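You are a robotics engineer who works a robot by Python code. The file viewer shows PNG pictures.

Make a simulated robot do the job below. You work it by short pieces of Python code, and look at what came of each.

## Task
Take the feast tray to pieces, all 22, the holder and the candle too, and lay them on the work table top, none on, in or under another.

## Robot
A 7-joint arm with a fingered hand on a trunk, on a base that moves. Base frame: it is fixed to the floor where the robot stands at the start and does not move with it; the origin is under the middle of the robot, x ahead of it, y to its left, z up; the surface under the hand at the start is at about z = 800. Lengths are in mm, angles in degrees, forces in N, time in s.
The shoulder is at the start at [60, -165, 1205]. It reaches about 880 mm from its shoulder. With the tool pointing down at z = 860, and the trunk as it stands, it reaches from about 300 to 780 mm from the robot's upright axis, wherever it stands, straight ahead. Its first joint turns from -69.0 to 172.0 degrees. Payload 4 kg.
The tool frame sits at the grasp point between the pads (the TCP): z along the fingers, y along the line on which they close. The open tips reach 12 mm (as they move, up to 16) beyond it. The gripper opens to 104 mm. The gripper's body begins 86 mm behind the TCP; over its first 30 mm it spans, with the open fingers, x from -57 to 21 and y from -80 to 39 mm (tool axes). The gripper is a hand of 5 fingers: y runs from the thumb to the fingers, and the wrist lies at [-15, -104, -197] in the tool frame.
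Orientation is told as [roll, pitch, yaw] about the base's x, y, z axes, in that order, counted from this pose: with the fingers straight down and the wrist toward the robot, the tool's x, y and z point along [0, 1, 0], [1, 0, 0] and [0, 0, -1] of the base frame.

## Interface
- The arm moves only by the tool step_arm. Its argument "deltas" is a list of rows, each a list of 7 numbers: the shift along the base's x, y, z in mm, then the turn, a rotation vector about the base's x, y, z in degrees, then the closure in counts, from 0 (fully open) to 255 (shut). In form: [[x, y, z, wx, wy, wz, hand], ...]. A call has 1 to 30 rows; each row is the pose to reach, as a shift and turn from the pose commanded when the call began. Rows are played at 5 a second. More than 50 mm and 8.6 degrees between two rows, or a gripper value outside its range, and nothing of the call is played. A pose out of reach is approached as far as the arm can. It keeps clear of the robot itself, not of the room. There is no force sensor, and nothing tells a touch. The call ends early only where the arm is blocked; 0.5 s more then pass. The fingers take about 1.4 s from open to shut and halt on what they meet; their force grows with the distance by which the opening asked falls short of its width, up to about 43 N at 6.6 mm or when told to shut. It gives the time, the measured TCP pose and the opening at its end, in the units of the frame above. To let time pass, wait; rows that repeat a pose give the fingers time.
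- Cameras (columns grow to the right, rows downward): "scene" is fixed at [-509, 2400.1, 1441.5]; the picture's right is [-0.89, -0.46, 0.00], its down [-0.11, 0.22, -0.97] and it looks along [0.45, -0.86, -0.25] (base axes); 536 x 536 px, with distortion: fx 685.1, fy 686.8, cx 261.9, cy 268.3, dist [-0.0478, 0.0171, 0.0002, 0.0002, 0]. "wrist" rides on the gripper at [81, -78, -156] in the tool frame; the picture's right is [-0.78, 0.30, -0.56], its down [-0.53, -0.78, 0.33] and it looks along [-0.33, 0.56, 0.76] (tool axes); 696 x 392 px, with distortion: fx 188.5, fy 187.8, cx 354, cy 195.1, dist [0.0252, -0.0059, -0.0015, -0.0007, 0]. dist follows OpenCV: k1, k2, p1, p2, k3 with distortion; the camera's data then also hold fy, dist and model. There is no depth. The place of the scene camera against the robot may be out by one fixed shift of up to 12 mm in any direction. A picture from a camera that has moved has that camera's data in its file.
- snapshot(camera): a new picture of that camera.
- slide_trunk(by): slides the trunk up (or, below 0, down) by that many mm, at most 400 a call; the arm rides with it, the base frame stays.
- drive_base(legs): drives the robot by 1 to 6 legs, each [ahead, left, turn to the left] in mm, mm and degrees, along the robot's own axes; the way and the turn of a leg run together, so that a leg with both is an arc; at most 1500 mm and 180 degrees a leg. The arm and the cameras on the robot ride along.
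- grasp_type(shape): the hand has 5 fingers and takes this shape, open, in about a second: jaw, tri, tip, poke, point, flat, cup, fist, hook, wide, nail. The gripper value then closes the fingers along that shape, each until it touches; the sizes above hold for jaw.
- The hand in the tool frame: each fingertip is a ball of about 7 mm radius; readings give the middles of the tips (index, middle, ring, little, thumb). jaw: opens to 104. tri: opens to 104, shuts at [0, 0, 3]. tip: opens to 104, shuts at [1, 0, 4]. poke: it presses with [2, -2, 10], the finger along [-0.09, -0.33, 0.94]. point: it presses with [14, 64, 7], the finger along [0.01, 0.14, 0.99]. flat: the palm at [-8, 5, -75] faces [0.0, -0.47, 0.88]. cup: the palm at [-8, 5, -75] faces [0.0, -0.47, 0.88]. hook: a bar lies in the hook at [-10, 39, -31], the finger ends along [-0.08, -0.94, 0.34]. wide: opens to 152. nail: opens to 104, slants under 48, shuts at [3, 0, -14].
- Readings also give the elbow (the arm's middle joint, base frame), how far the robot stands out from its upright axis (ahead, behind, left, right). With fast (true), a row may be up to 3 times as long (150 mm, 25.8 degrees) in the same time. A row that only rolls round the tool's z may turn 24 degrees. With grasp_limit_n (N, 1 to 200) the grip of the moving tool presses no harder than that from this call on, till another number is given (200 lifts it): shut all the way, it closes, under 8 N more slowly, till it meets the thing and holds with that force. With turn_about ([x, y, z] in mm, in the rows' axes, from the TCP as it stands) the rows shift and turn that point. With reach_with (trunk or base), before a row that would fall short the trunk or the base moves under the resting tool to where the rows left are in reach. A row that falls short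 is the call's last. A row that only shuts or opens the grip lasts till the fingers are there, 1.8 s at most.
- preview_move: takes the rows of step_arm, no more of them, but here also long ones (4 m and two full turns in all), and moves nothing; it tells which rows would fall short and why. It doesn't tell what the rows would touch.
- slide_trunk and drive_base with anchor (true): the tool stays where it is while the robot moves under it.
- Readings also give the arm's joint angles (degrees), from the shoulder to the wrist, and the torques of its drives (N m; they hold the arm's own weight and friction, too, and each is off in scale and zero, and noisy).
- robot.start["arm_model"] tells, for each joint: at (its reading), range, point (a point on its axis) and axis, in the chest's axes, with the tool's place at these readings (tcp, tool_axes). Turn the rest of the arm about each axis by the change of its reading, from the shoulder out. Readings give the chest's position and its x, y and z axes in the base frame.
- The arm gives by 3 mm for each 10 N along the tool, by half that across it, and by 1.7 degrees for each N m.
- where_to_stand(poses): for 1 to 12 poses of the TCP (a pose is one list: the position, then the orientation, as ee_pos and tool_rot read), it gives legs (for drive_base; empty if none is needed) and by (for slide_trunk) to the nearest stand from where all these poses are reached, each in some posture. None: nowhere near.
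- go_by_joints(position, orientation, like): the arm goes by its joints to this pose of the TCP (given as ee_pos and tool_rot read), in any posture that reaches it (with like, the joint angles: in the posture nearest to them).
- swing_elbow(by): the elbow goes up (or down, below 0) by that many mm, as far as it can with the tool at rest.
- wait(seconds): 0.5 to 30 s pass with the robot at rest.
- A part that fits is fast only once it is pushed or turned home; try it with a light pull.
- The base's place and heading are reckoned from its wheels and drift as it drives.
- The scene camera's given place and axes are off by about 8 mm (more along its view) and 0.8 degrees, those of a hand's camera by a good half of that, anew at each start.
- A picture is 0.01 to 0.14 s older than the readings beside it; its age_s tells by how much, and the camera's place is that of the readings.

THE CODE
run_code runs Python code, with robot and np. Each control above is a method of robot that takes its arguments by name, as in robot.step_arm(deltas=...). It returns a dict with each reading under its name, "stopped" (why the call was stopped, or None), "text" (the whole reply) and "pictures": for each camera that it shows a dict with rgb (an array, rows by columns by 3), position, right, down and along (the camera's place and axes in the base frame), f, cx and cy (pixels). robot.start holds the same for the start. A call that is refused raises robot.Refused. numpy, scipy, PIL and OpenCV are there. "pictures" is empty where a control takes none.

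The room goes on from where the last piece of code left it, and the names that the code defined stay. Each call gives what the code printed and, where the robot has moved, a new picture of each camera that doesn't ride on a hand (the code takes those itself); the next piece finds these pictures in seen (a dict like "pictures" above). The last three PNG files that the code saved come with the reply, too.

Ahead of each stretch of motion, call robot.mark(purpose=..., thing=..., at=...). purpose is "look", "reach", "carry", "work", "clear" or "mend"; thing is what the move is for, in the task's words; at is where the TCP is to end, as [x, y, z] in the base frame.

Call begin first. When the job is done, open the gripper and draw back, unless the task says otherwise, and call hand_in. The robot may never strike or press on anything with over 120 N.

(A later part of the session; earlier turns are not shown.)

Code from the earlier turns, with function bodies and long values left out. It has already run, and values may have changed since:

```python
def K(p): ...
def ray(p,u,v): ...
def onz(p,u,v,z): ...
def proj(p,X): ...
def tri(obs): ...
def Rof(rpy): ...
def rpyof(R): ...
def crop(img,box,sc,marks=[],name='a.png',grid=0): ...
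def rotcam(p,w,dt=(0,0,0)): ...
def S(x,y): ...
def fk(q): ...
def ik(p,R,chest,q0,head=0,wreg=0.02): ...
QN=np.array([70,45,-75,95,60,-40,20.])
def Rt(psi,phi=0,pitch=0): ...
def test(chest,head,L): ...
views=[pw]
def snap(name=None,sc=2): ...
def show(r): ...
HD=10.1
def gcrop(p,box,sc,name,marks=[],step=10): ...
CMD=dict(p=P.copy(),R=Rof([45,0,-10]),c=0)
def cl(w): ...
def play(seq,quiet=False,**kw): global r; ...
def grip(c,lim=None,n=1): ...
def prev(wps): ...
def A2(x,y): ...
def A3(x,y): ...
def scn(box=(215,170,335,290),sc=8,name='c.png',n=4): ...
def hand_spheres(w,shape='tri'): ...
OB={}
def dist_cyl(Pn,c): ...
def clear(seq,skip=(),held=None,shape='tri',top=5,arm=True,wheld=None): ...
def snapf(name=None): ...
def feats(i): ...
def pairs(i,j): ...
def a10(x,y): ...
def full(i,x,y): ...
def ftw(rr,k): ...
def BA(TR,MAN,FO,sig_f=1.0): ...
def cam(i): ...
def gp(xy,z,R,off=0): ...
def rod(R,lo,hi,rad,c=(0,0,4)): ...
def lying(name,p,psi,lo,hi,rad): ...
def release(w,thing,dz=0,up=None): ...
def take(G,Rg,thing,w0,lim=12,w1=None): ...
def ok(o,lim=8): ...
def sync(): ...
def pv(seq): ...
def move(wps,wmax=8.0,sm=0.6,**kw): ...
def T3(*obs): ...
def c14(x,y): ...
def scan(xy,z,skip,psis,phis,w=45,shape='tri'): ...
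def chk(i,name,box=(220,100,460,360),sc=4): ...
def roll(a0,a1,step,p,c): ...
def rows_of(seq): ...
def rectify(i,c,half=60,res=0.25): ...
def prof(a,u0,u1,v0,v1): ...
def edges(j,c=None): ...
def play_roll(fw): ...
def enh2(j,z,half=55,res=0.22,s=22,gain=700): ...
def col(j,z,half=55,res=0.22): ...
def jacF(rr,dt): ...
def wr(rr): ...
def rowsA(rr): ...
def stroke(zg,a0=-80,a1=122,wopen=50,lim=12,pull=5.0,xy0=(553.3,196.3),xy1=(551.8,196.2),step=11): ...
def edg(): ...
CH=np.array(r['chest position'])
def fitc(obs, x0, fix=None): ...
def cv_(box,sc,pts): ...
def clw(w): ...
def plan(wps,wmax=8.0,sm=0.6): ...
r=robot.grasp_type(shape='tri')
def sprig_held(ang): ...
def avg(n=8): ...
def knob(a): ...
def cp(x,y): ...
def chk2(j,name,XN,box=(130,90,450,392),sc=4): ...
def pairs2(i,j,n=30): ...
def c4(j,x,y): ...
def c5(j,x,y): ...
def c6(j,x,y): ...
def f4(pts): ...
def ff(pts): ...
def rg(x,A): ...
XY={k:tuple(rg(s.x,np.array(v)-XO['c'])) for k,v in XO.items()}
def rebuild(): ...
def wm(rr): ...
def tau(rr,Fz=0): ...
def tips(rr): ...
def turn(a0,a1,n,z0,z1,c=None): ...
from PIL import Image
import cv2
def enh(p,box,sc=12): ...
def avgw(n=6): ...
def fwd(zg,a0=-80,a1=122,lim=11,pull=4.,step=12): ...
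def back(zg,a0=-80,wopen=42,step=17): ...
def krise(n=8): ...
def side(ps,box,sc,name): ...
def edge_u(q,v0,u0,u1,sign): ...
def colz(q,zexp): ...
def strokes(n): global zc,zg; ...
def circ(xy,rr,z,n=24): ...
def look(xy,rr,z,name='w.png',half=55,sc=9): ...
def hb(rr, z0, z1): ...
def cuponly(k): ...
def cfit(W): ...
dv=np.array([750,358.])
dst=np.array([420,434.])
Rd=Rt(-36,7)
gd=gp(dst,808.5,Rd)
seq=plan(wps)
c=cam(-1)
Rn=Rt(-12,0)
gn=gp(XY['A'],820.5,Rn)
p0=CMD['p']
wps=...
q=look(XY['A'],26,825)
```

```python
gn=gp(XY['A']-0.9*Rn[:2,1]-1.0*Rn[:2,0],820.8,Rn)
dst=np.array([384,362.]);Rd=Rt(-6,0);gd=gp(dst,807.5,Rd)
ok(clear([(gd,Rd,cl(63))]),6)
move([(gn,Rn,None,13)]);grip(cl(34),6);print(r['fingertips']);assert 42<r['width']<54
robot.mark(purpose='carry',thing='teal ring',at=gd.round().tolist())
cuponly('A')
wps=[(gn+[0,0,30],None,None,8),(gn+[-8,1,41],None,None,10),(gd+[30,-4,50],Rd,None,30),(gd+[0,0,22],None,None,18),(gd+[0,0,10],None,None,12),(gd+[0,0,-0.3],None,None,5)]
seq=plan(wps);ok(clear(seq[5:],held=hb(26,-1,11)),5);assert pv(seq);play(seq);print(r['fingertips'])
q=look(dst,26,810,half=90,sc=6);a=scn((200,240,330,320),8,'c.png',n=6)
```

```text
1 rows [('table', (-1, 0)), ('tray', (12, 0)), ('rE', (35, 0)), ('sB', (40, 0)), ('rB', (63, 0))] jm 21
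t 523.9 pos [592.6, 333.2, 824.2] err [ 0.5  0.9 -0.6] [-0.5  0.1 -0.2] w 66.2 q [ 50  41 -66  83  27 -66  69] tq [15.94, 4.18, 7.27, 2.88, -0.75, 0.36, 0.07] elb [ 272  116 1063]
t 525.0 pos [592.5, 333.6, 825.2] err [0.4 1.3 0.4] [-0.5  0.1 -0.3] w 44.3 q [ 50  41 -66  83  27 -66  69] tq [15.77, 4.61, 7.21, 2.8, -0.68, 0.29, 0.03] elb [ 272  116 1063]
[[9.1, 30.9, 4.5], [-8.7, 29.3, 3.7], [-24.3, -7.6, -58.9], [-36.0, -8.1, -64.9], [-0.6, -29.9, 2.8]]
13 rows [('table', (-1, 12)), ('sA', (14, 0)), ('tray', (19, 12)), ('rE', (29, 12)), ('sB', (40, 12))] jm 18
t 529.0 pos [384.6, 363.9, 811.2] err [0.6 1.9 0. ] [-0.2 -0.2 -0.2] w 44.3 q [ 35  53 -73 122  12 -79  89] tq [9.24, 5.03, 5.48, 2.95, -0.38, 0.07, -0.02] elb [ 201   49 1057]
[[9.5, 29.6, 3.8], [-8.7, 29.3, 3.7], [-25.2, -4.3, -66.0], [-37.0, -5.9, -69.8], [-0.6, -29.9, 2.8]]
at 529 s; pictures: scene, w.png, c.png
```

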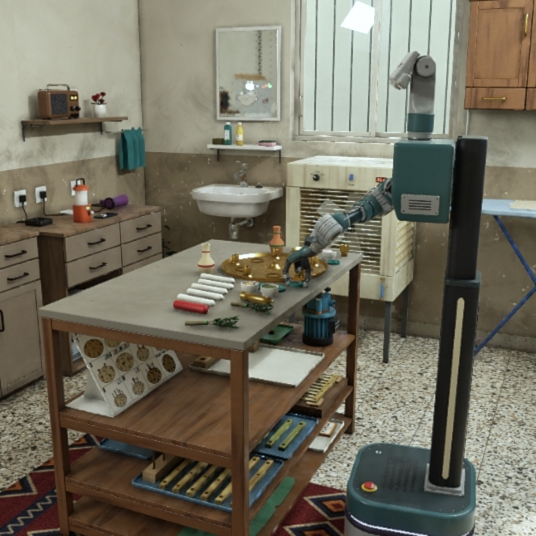

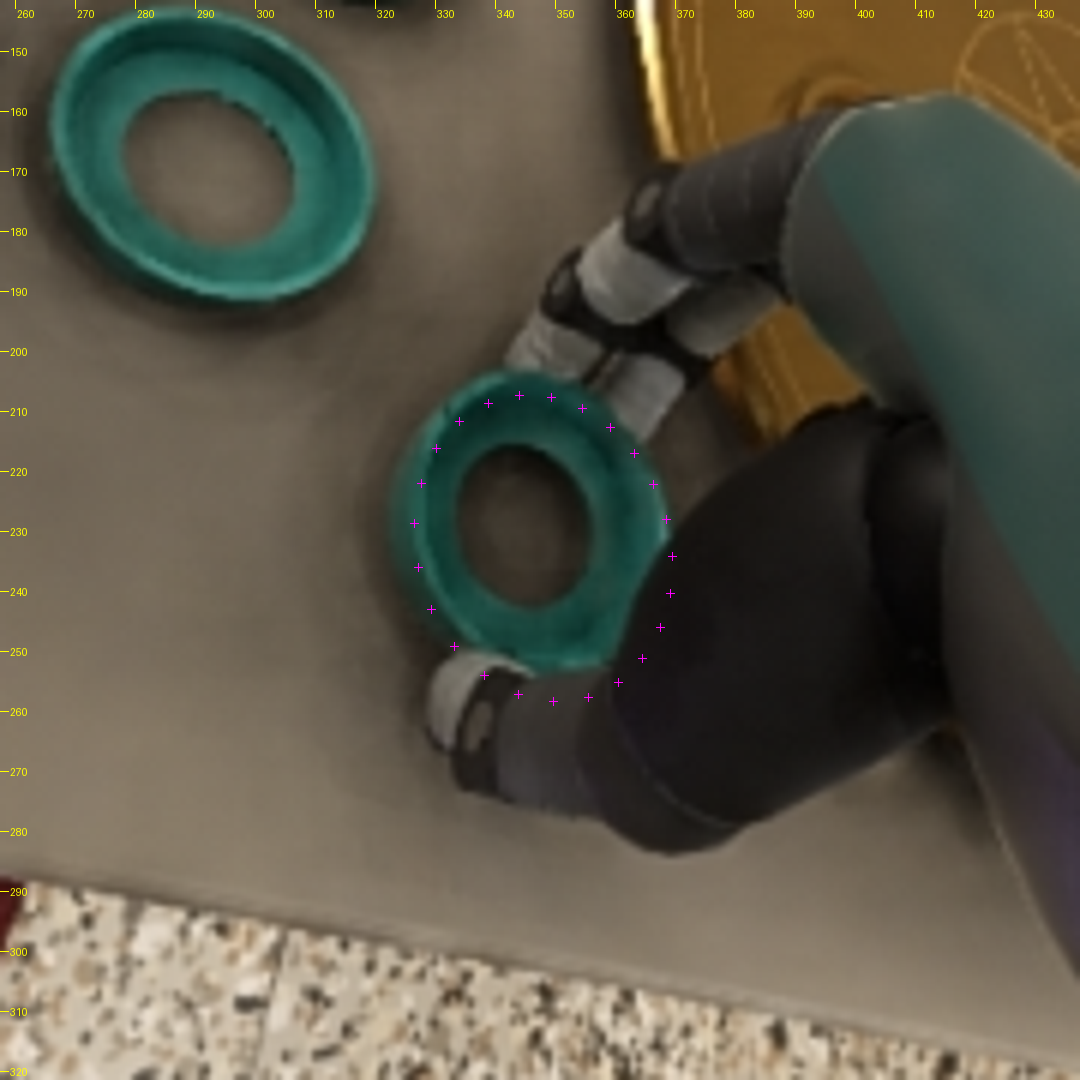

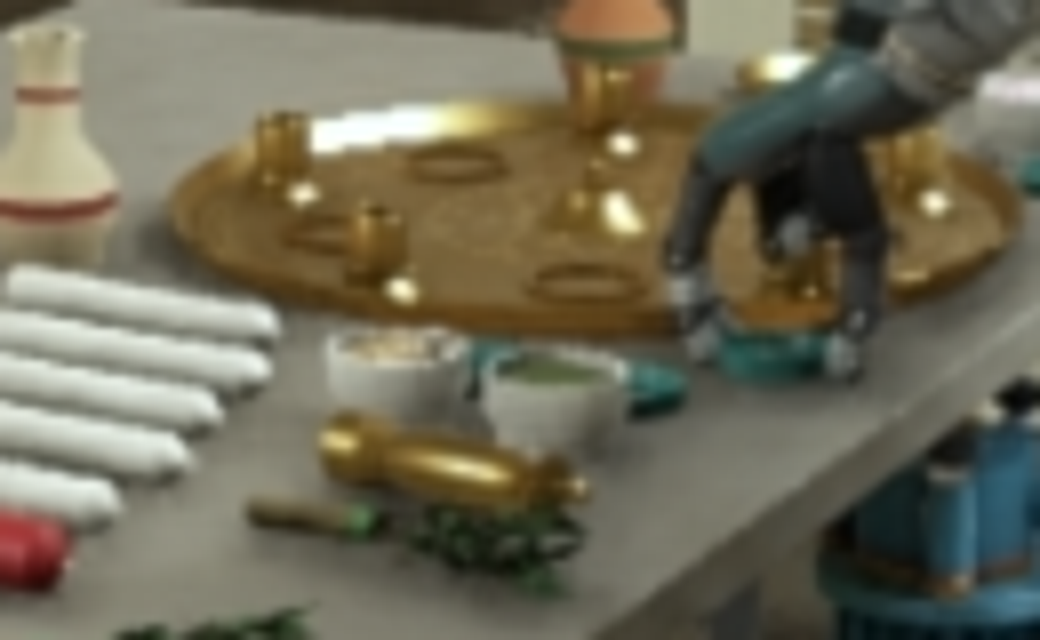

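```python
items=dict(rD=(472,-136),sock=(401,-135),pink=(435,-57),rC=(389,4),dish=(569,-116),v2=(666,-61),tray=(561,178),v1=(750,358),rA=(384,362),rE=(420,434),rB=(494,436),green=(419,510),nuts=(492,508),stem=(415,595),wE=(650,432),wB=(610,556),red=(560,757),sp1=(400,675))
poly=np.array([(340,188),(395,152),(422,152),(530,230),(696,255),(696,392),(460,392),(413,268),(370,292),(318,290)],np.float32)
q0=views[-1];R0m=Rof(r['tool_rot']);P0=np.array(r['ee_pos'])
def vis(P,R):
    T=R@R0m.T;c=dict(q0);c['position']=P+T@(np.array(q0['position'])-P0)
    for k in('right','down','along'): c[k]=T@np.array(q0[k])
    out=[]
    for k,xy in items.items():
        X=circ(xy,30,805,6);d=(X-c['position'])@c['along']
        if d.min()<50: continue
        Cx=np.abs((X-c['position'])@c['right']/d).max()
        uv=proj(c,X)
        if Cx<1.8 and (uv>3).all() and (uv<[693,389]).all() and all(cv2.pointPolygonTest(poly,(float(u),float(v)),False)<0 for u,v in uv): out.append(k)
    return out
res=[]
for x in (380,430):
  for y in (100,200,300,380):
    for z in (1020,1100):
      for psi in (-75,-60,-45,-30,-10,10):
        for phi in (0,20,35):
          for pit in (0,20):
            R=Rt(psi,phi,pit);v=vis(np.array([x,y,z]),R)
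            if all(k in v for k in('rD','sock','pink','dish','v2')):
                res.append((len(v)-0.004*abs(y-362)-0.02*abs(psi+6)-0.02*phi-0.02*pit,x,y,z,psi,phi,pit,v))
res.sort(key=lambda t:-t[0])
for t in res[:8]:
    q,e,el=ik(np.array(t[1:4]),Rt(*t[4:7]),CH,QN,HD);print(np.round(t[0],1),t[1:7],len(t[7]),[k for k in items if k not in t[7]],q.round(),round(e,1))
```

```text
16.1 (430, 380, 1100, -75, 0, 20) 18 [] [  99.   46.  -85.  108.   90. -113.  146.] 0.0
15.2 (380, 300, 1020, -45, 20, 20) 17 ['rC'] [ 71.  81. -71. 137.  65. -80. 115.] 0.0
15.1 (380, 380, 1100, -75, 0, 20) 17 ['red'] [ 103.   48.  -88.  118.   96. -112.  154.] 0.0
15.0 (380, 380, 1020, -60, 20, 20) 17 ['rA'] [  69.   58.  -68.  137.   59. -103.  144.] 0.0
15.0 (380, 300, 1100, -75, 0, 20) 17 ['red'] [ 102.   62.  -87.  122.   92. -113.  143.] 0.0
14.7 (380, 380, 1020, -45, 0, 20) 16 ['rC', 'red'] [  83.   52.  -79.  124.   75. -107.  124.] 0.0
14.7 (380, 380, 1020, -75, 20, 20) 17 ['rA'] [  69.   53.  -68.  136.   60. -113.  160.] 0.0
14.7 (380, 380, 1100, -75, 20, 20) 17 ['rA'] [  90.   53.  -74.  134.   77. -113.  163.] 0.0
at 529 s; pictures: none, as the robot has not moved
```

```python
Pf=np.array([400,300,1030.]);Rf=Rt(-45,18,18);print([k for k in items if k not in vis(Pf,Rf)])
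release(62,'teal ring',dz=-0.5);OB['rA']=[(*dst,26,800,811)]
robot.mark(purpose='clear',thing='teal ring',at=Pf.tolist())
wps=[(CMD['p']+[0,0,40],None,None,15),((392,335,945),Rt(-26,8,8),0,30),(Pf,Rf,0,25)]
ok(clear(plan(wps)),3);move(wps)
q=avgw(6);views.append(q);Image.fromarray(np.clip(q['rgb']*1.1,0,255).astype(np.uint8)).resize((1740,980),Image.BICUBIC).save('w.png')
a=scn((150,210,380,350),6,'c.png',n=8)
```

```text
['pink', 'rC']
t 530.7 pos [384.5, 364.0, 810.8] err [0.5 2.  0.1] [-0.2 -0.2 -0.2] w 64.1 q [ 35  53 -73 121  12 -79  89] tq [9.73, 5.99, 5.68, 3.55, -0.57, 0.03, -0.01] elb [ 202   51 1056]
11 rows [('rA', (4, 0)), ('table', (4, 0)), ('tray', (14, 0)), ('rE', (35, 0)), ('sB', (41, 0))] jm 10
t 533.4 pos [400.8, 301.8, 1029.9] err [ 0.8  1.8 -0.1] [ 0.   0.3 -0.3] w 103.6 q [ 45  71 -40 132  61 -93 110] tq [9.56, 7.1, 6.83, -0.03, -0.53, 0.16, 0.02] elb [ 176  -10 1155]
at 533 s; pictures: scene, w.png, c.png
```

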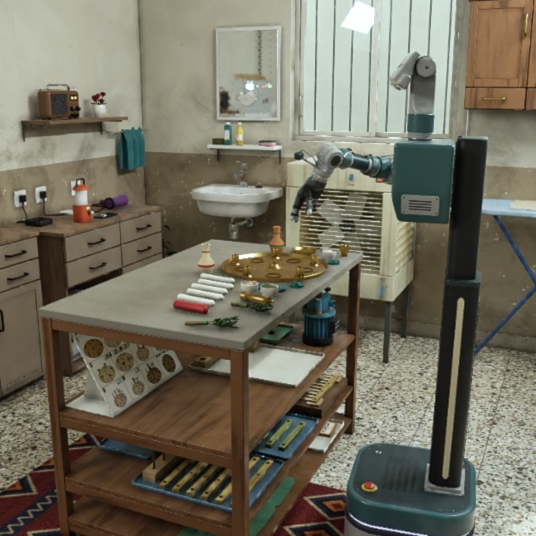

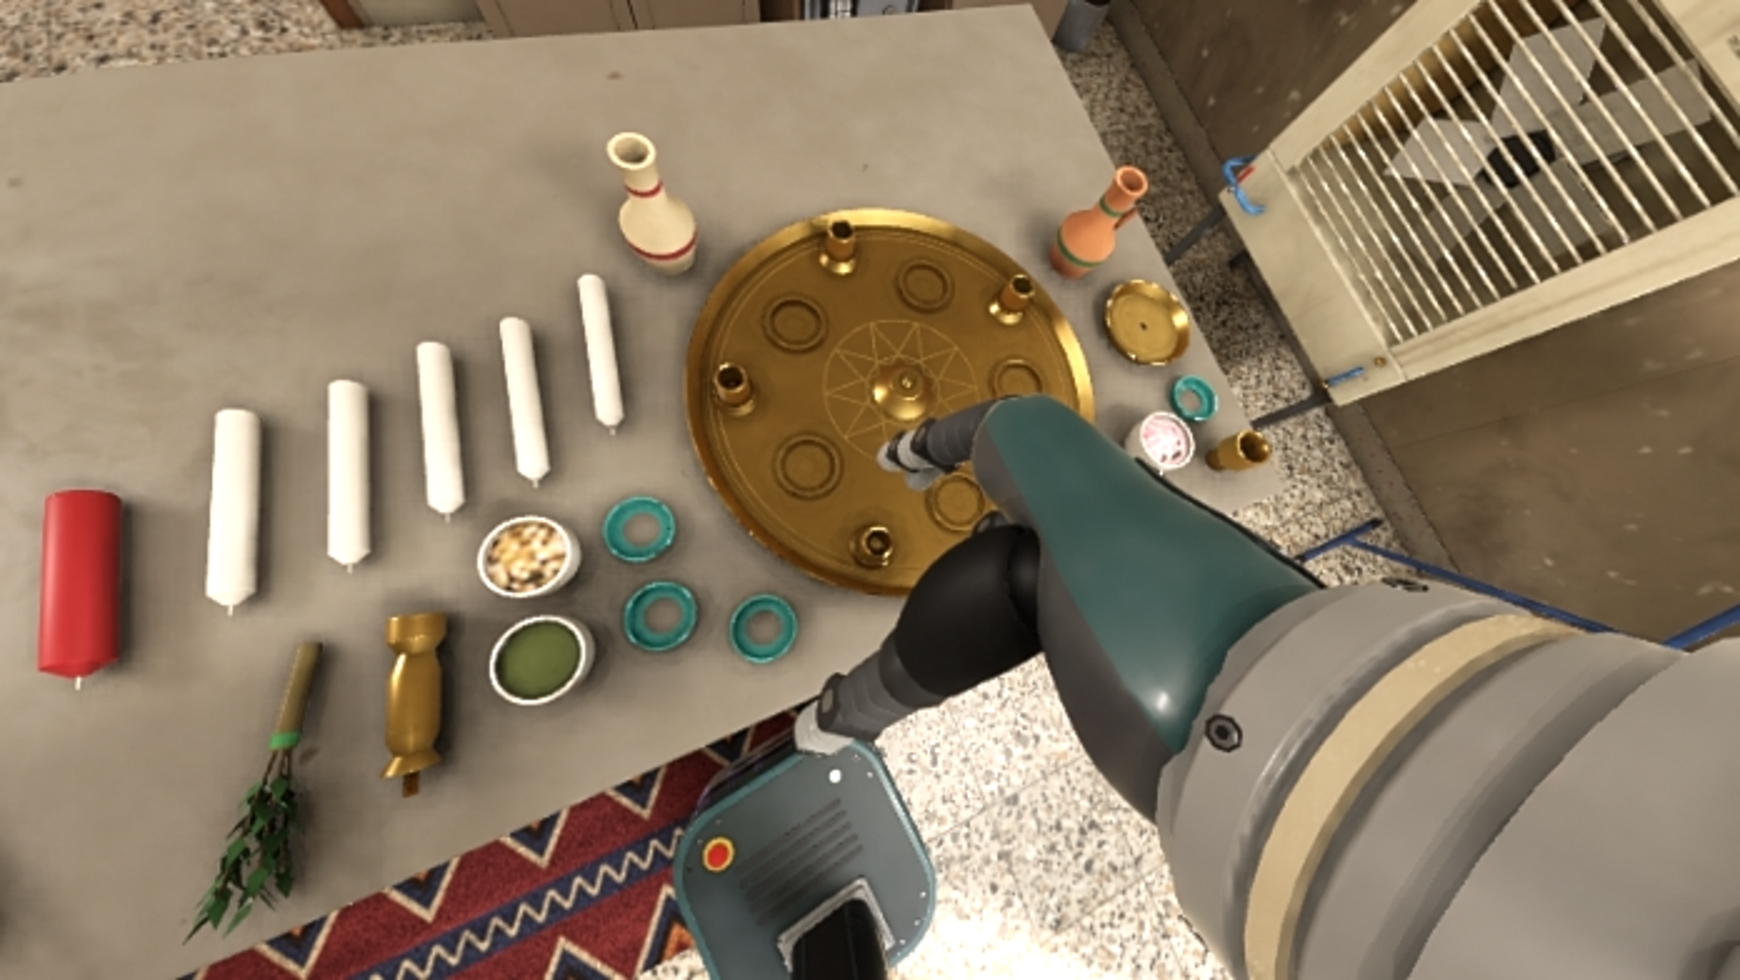

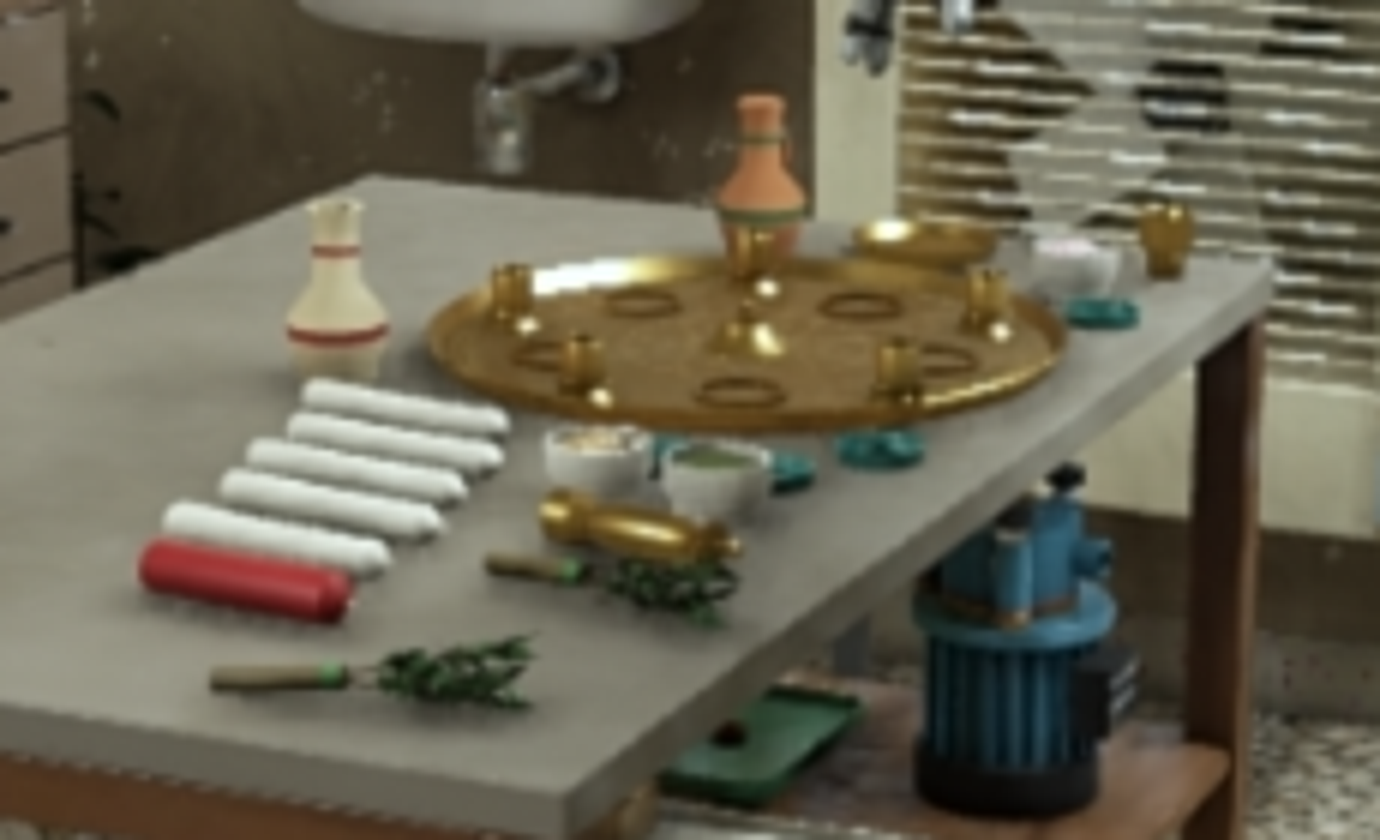

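```python
ims=[]
for i in range(len(views)-22,len(views)):
    c=cam(i);X=np.array([*XY['c'],820.]);d=X-np.array(c['position'])
    if d@c['along']<50: continue
    u,v=proj(c,[X])[0];dist=np.linalg.norm(d)
    if views[i]['rgb'].dtype!=np.uint8 and dist<330 and 30<u<660 and 30<v<362 and cv2.pointPolygonTest(poly,(float(u),float(v)),True)<-10:
        u,v=int(u),int(v);h=36;a=views[i]['rgb'][max(0,v-h):v+h,u-h:u+h]
        if a.shape[:2]==(72,72): ims.append(cv2.resize(np.clip(a*1.25,0,255).astype(np.uint8),(576,576),interpolation=cv2.INTER_CUBIC));print(i,round(dist))
ims=ims[:6]
while len(ims)<6: ims.append(np.zeros((576,576,3),np.uint8))
Image.fromarray(np.vstack([np.hstack(ims[:3]),np.hstack(ims[3:])])).save('w.png')
gcrop(views[-1],(410,50,530,210),8,'w2.png',[])
```

```text
78 239
80 241
82 280
83 289
85 271
86 221
88 317
at 533 s; pictures: w.png, w2.png
```

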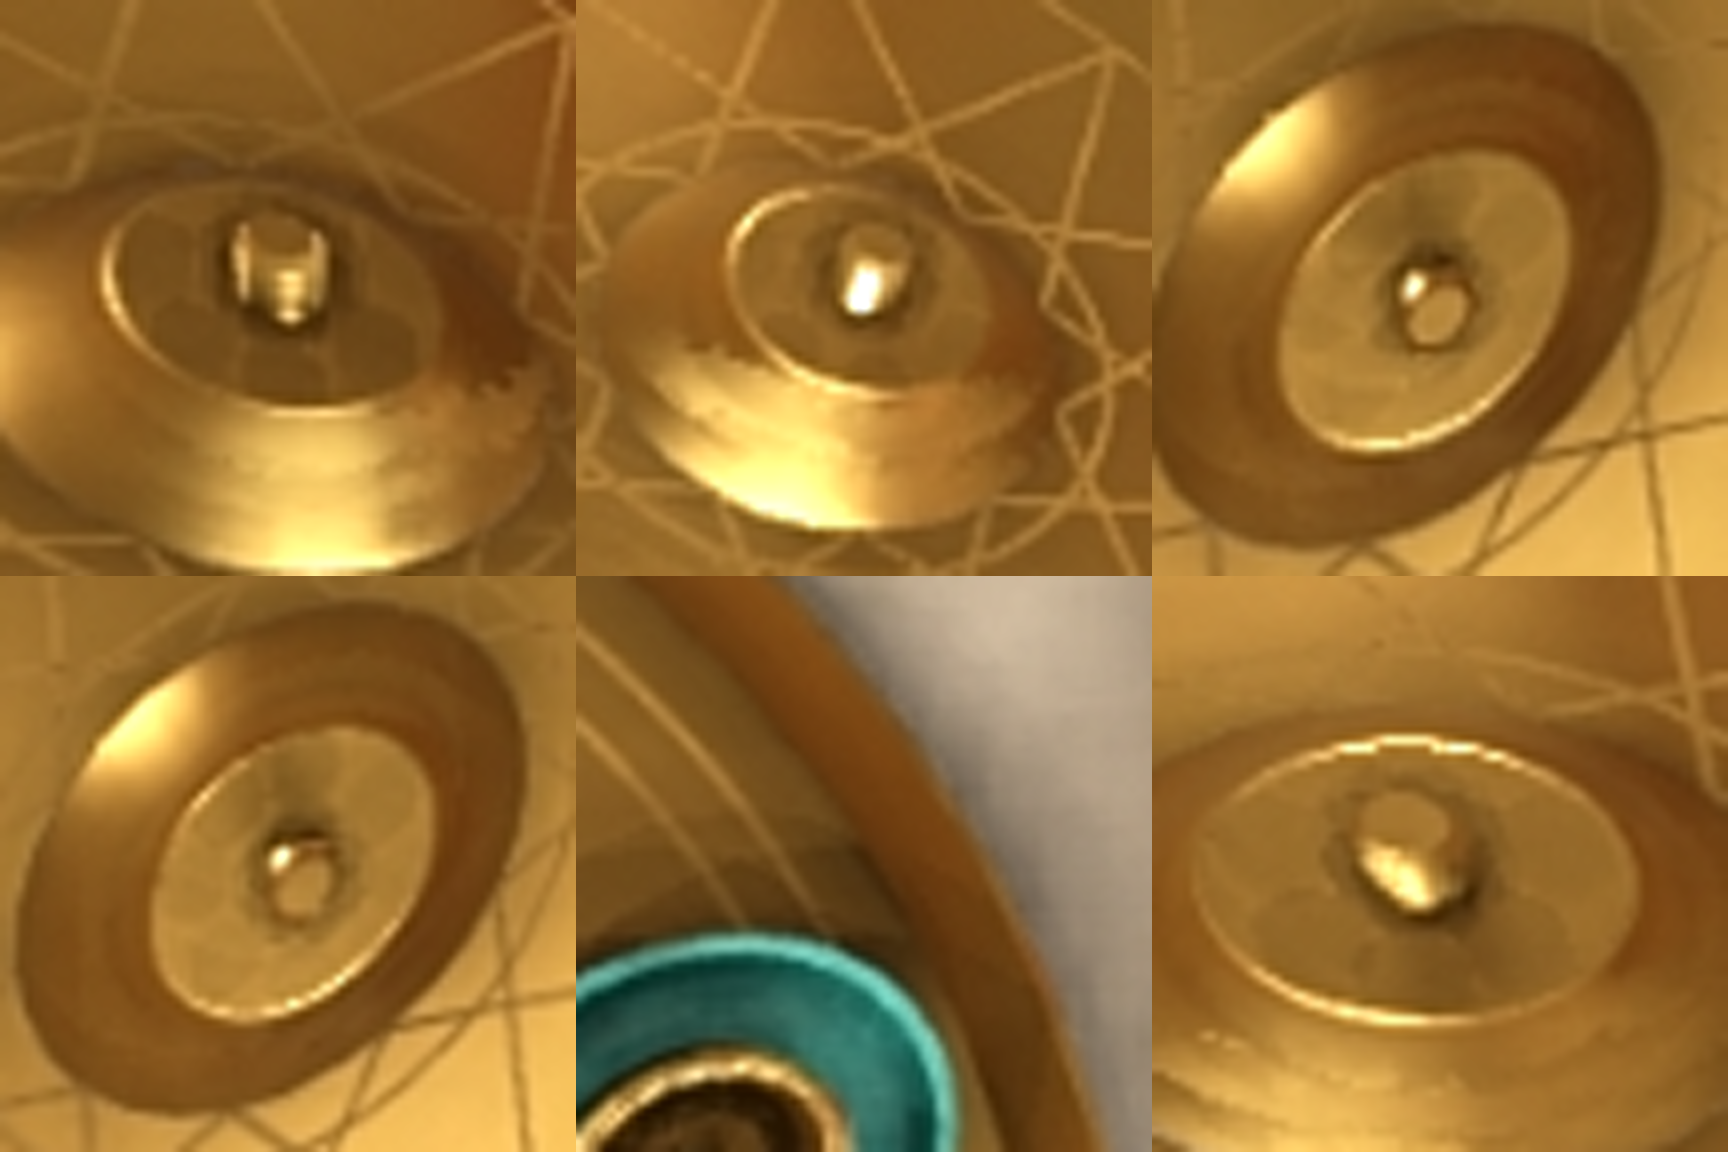

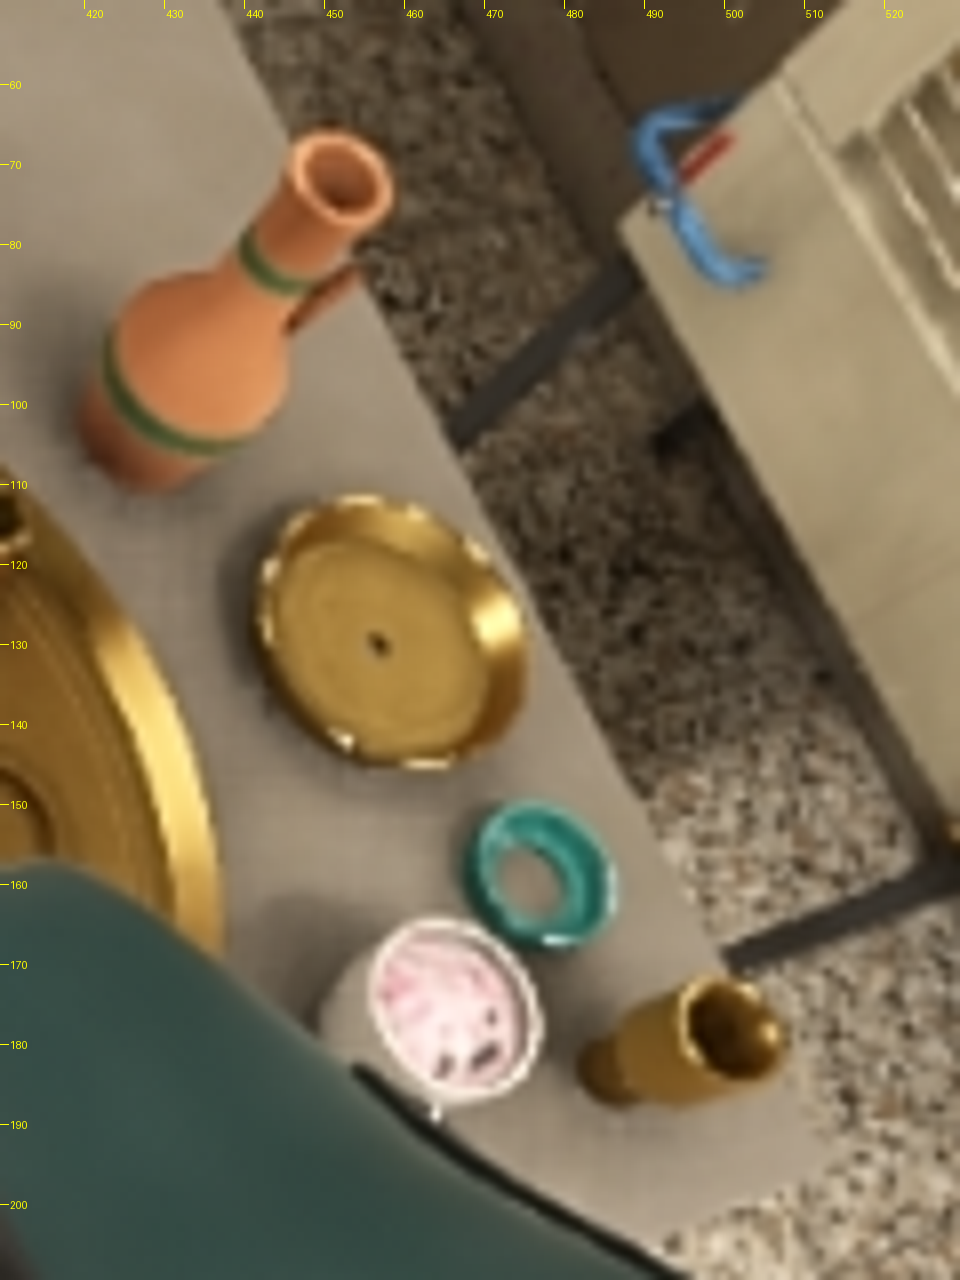

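Request:
hand_in()

```text
Handed in.
```

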